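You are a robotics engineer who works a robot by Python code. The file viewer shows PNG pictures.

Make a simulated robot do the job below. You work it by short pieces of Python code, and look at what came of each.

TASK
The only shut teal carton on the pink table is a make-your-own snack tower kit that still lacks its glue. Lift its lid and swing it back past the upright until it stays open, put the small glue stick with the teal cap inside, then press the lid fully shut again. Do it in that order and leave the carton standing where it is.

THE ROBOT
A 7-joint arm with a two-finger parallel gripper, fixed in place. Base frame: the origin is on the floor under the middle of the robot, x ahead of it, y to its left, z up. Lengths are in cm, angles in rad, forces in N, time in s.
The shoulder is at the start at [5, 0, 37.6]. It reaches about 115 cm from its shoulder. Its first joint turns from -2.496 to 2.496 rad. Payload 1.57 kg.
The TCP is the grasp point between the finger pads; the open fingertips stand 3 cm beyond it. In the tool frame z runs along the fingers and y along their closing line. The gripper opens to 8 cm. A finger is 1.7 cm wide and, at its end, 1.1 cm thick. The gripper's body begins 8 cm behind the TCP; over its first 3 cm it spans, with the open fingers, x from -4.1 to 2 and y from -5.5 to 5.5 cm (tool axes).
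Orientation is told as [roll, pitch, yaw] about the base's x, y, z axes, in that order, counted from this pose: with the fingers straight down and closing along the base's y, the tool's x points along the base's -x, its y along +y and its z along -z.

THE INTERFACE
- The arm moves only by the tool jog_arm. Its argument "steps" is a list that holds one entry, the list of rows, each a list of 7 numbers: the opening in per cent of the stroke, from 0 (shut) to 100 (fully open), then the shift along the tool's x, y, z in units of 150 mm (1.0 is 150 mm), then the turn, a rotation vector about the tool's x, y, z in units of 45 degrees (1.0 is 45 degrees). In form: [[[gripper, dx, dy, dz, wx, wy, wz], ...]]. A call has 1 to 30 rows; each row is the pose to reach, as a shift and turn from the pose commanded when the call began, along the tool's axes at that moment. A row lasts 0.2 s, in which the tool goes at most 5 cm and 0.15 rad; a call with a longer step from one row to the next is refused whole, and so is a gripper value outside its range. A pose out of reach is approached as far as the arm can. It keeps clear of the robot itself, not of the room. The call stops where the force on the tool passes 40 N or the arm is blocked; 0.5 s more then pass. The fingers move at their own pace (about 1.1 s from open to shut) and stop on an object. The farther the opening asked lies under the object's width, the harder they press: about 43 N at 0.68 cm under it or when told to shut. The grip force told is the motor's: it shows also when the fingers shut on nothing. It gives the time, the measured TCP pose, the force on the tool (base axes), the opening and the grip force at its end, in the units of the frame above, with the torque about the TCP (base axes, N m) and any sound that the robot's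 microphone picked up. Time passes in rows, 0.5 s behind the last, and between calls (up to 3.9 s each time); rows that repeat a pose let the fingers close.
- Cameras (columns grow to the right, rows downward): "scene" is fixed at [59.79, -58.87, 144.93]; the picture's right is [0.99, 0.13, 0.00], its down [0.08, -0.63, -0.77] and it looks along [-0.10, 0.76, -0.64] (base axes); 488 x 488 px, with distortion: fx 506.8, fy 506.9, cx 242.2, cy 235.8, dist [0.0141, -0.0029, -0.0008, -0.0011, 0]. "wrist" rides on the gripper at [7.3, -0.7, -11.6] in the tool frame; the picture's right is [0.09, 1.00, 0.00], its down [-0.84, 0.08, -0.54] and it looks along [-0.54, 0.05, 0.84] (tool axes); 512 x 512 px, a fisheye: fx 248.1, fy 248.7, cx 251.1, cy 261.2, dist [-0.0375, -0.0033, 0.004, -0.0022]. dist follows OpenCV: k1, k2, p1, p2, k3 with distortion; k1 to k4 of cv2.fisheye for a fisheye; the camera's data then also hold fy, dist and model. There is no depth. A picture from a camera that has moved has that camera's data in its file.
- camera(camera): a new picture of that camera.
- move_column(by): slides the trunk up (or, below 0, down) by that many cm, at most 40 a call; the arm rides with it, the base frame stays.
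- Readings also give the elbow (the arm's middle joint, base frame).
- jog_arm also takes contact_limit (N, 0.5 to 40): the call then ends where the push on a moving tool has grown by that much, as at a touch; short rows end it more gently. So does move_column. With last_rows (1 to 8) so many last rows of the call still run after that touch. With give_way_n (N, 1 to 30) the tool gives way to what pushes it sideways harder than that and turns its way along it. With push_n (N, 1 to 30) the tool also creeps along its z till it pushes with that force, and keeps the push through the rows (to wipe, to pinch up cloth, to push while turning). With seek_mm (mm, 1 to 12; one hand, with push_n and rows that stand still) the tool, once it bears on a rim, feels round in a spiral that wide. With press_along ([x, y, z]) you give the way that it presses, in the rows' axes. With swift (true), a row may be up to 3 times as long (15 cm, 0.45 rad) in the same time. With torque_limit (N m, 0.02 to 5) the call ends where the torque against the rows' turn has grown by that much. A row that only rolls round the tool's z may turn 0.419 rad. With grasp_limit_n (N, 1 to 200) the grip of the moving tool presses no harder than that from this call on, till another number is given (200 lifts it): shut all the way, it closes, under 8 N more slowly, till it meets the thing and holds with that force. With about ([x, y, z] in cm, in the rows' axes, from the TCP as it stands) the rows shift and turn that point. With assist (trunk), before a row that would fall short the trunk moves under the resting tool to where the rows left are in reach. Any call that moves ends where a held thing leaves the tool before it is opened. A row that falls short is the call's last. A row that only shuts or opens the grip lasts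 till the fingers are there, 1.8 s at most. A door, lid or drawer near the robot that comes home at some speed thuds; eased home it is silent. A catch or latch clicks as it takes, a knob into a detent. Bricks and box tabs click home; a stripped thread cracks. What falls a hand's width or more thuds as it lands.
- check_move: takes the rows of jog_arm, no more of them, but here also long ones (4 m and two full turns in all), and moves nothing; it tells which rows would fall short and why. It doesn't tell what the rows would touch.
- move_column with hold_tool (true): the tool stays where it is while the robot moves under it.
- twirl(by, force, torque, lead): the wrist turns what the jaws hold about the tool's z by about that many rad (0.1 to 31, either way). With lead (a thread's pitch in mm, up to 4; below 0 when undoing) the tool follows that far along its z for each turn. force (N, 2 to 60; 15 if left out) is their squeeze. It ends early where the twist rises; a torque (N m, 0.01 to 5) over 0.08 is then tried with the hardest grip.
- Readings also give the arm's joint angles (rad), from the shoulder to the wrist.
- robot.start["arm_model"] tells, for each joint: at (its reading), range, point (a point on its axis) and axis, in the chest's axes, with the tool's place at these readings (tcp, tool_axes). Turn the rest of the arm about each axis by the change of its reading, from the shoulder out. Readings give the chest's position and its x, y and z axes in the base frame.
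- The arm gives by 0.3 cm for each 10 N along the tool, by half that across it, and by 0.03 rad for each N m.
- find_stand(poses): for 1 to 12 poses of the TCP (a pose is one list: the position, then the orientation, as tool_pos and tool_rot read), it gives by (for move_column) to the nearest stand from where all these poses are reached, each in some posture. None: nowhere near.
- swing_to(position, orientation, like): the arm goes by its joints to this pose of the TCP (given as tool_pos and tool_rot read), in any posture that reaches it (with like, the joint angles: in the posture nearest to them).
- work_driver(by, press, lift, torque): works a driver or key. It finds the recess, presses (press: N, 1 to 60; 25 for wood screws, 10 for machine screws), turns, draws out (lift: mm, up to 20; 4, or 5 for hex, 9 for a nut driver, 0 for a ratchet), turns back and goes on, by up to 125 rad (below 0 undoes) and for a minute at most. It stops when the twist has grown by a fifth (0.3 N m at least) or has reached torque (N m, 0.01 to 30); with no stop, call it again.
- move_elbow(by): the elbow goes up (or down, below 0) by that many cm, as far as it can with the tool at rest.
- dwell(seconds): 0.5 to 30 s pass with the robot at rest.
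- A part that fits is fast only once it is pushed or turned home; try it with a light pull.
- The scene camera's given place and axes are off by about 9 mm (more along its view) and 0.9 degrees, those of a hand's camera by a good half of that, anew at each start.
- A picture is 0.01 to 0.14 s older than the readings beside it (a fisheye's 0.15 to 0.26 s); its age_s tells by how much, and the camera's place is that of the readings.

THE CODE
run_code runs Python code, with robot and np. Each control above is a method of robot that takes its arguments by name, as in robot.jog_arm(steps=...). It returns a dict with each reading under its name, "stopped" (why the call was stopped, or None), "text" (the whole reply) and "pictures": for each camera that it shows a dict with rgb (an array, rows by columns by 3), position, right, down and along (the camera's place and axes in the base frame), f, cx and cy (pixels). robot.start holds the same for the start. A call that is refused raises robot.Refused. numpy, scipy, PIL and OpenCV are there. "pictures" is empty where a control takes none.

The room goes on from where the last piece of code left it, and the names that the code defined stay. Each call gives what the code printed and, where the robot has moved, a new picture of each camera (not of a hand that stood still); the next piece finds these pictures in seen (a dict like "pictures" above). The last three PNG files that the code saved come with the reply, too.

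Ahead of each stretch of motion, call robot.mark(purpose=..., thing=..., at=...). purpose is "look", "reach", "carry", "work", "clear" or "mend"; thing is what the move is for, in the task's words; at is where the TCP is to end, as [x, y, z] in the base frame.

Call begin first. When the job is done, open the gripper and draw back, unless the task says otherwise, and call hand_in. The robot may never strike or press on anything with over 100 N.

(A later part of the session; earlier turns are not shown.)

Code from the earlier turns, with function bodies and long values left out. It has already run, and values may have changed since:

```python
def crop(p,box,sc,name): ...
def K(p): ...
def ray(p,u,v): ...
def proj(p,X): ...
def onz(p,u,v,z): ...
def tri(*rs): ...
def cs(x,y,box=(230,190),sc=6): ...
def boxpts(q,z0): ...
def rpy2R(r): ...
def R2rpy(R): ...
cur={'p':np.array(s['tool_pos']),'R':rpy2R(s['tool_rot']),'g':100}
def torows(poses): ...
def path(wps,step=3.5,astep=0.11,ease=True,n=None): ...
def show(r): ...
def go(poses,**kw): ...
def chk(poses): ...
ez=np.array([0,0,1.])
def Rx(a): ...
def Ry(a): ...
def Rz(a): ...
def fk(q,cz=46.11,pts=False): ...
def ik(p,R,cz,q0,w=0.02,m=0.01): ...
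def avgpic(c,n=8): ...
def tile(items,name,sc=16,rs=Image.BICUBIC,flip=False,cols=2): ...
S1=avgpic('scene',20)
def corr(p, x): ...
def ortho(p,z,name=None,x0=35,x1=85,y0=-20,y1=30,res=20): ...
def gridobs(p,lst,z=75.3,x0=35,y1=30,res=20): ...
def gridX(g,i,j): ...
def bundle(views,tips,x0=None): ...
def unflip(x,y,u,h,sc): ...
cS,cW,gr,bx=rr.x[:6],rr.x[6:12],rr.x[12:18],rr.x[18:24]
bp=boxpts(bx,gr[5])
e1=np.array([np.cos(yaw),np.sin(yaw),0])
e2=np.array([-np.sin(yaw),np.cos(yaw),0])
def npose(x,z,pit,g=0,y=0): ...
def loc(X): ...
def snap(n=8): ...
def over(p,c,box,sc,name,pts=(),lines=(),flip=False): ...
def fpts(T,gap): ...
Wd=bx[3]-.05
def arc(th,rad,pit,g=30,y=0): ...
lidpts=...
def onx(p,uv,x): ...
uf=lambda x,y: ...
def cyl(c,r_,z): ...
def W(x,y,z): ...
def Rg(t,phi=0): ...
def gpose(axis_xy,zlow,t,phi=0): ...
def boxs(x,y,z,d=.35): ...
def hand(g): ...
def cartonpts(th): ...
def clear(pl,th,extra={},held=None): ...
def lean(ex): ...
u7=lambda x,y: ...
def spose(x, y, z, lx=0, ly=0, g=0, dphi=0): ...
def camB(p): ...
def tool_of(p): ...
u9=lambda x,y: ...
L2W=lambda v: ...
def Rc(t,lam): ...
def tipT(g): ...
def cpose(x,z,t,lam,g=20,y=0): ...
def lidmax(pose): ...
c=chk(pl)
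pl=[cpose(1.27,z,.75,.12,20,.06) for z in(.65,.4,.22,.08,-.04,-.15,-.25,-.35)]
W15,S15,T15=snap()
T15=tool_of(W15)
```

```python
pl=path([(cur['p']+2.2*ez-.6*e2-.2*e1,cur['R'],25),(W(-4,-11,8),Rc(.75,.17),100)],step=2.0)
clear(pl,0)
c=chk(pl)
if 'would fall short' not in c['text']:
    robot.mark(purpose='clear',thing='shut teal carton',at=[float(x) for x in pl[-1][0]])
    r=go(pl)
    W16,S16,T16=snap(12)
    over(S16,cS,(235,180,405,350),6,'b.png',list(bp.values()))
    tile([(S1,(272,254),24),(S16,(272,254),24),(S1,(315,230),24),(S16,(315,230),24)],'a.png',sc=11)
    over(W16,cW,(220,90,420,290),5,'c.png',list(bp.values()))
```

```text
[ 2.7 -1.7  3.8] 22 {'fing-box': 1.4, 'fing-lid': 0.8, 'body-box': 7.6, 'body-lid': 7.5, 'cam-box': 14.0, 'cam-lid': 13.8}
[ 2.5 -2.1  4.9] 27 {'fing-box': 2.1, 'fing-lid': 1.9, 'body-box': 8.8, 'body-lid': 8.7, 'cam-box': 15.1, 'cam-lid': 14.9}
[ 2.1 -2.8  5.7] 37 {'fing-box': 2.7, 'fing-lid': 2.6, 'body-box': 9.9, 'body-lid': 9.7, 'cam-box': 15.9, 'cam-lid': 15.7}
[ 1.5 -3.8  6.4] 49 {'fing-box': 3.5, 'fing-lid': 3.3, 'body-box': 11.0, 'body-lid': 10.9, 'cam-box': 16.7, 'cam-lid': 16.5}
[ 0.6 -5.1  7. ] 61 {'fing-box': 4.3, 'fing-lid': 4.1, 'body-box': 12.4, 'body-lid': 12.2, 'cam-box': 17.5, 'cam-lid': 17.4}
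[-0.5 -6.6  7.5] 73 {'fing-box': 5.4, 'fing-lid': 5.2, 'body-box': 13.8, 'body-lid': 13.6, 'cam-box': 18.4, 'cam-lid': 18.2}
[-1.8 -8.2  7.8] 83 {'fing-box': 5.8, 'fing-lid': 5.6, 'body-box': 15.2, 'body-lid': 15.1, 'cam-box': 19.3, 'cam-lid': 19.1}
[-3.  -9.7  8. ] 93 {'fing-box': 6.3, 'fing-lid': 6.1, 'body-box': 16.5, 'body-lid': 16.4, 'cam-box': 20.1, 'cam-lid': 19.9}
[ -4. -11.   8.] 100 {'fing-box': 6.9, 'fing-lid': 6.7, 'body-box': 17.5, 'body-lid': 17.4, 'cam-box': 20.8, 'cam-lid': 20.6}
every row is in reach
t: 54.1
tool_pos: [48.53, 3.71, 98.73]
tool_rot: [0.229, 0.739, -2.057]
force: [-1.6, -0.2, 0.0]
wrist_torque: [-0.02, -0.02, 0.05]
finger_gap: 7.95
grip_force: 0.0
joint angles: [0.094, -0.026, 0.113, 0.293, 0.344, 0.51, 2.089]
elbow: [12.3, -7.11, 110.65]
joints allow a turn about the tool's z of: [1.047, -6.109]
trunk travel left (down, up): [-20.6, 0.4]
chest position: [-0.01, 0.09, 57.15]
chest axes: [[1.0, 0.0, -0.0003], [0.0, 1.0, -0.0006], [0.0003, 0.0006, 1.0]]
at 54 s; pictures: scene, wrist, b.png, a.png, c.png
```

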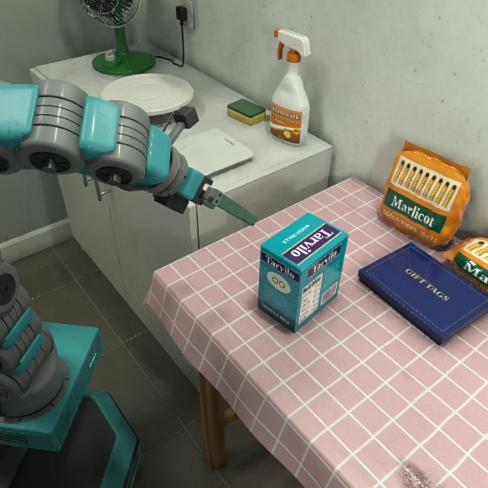

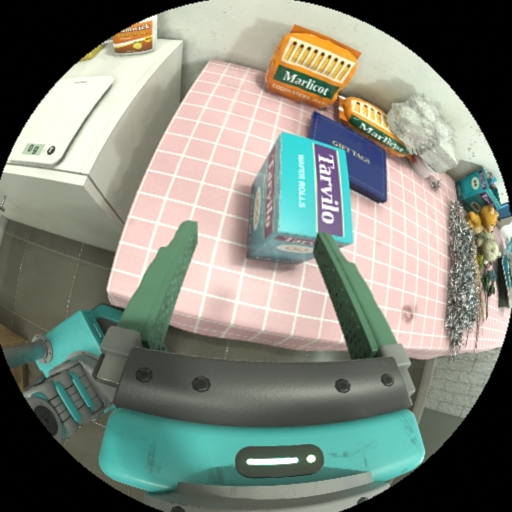

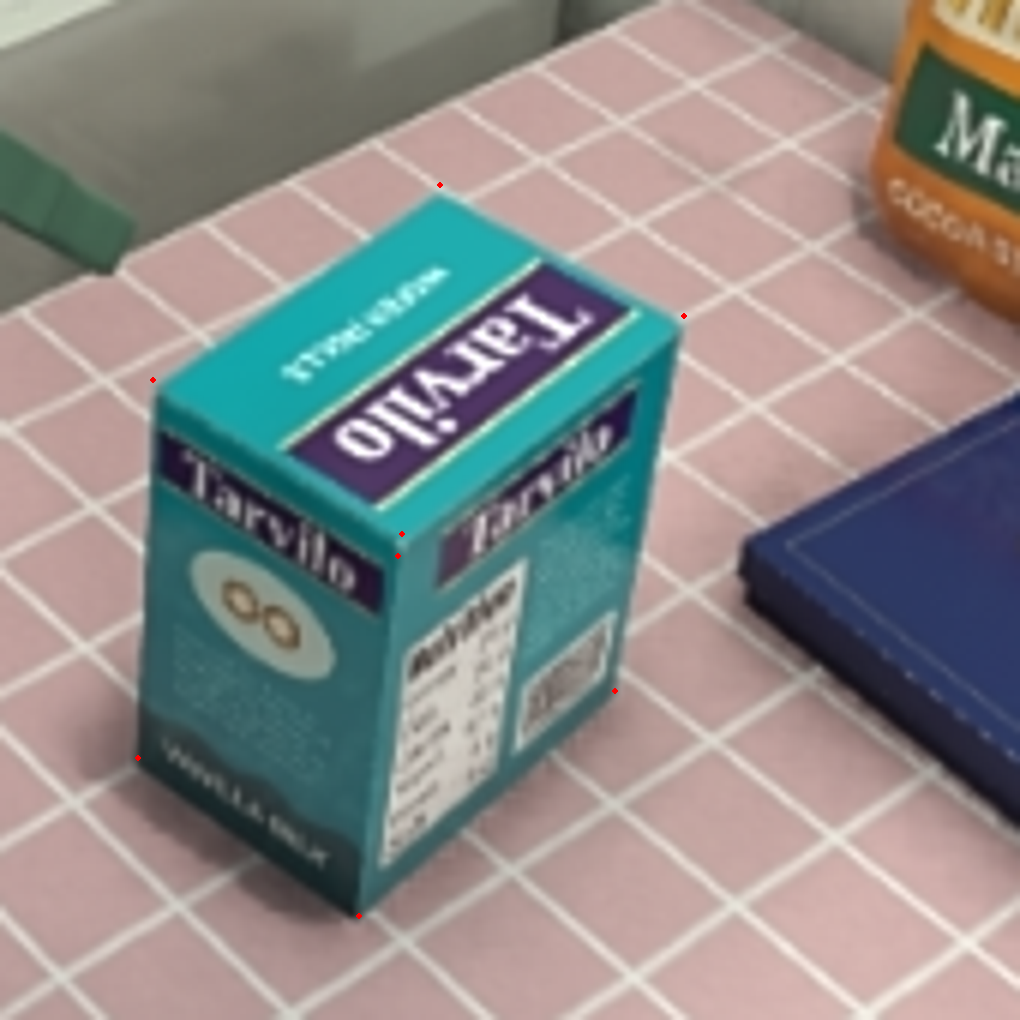

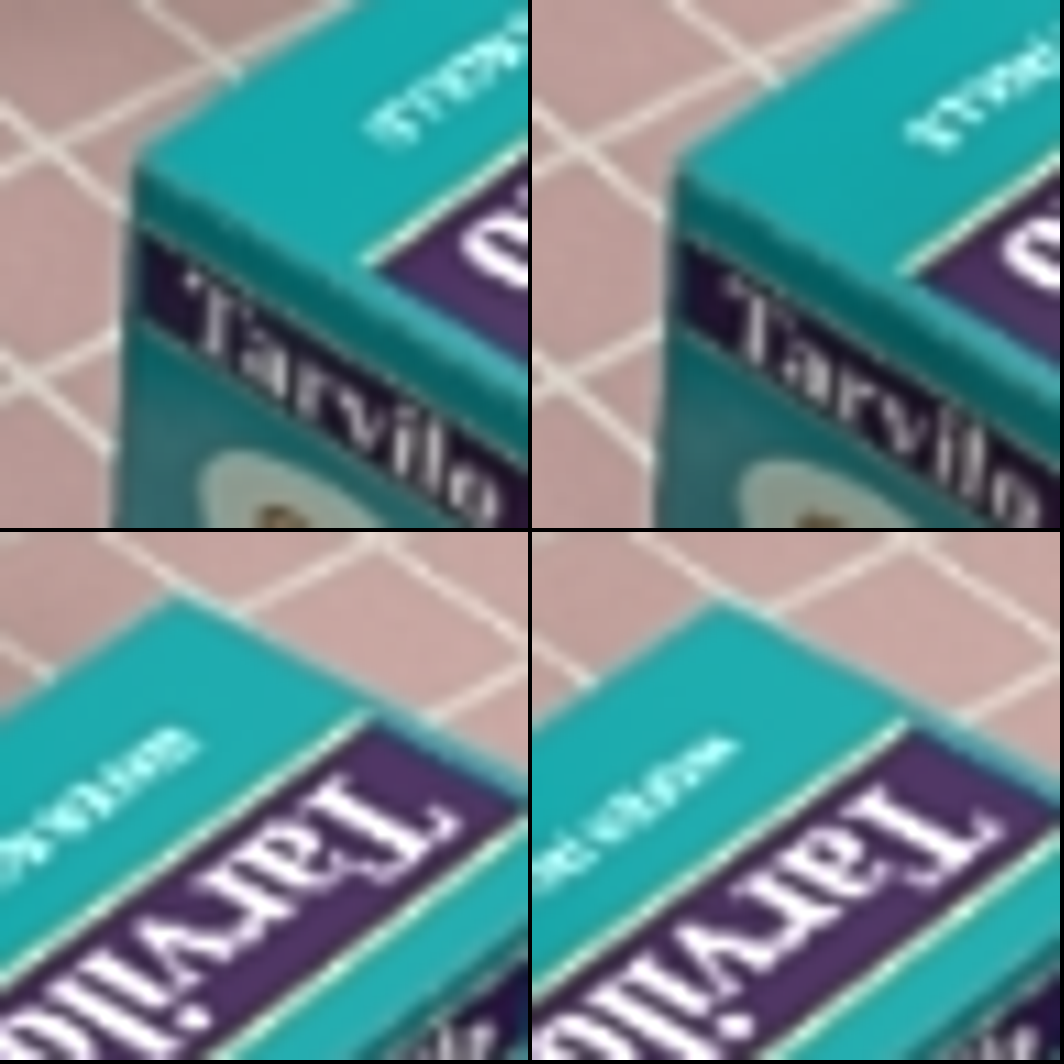

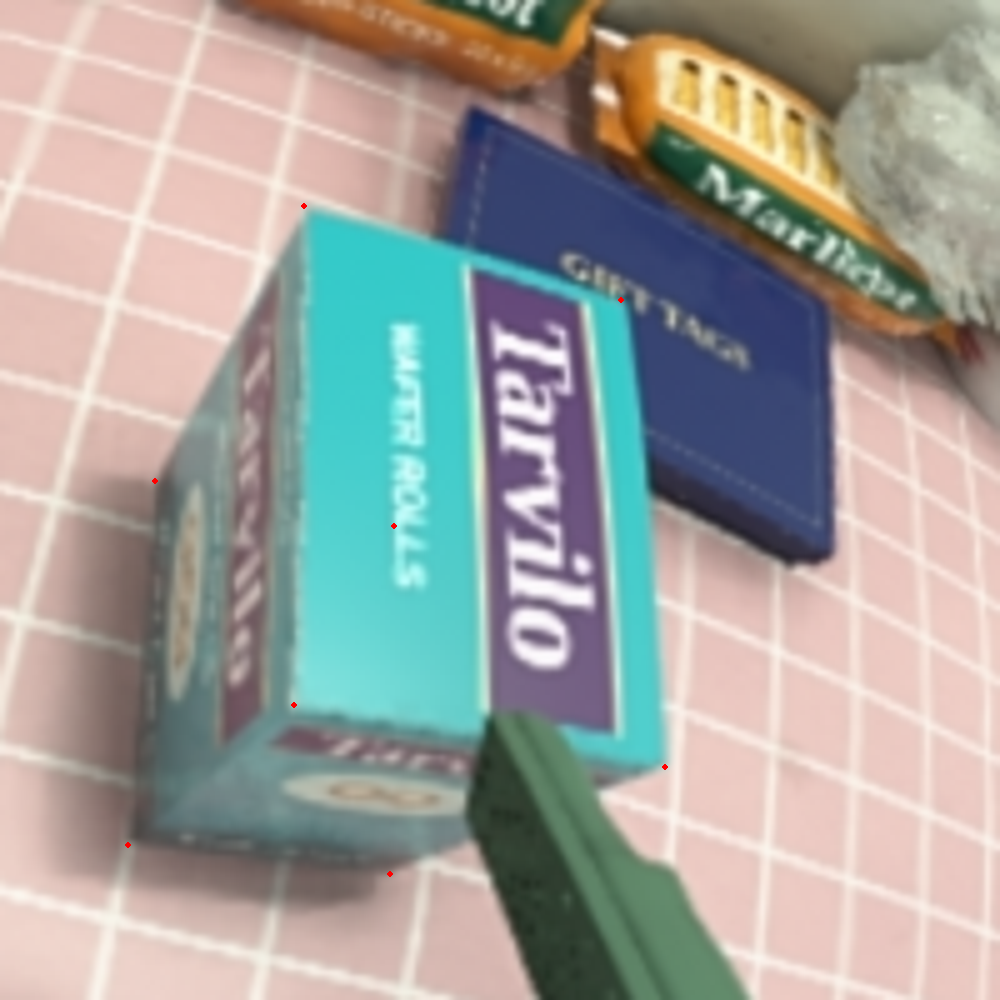

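Request:
hand_in()

```text
Handed in.
```

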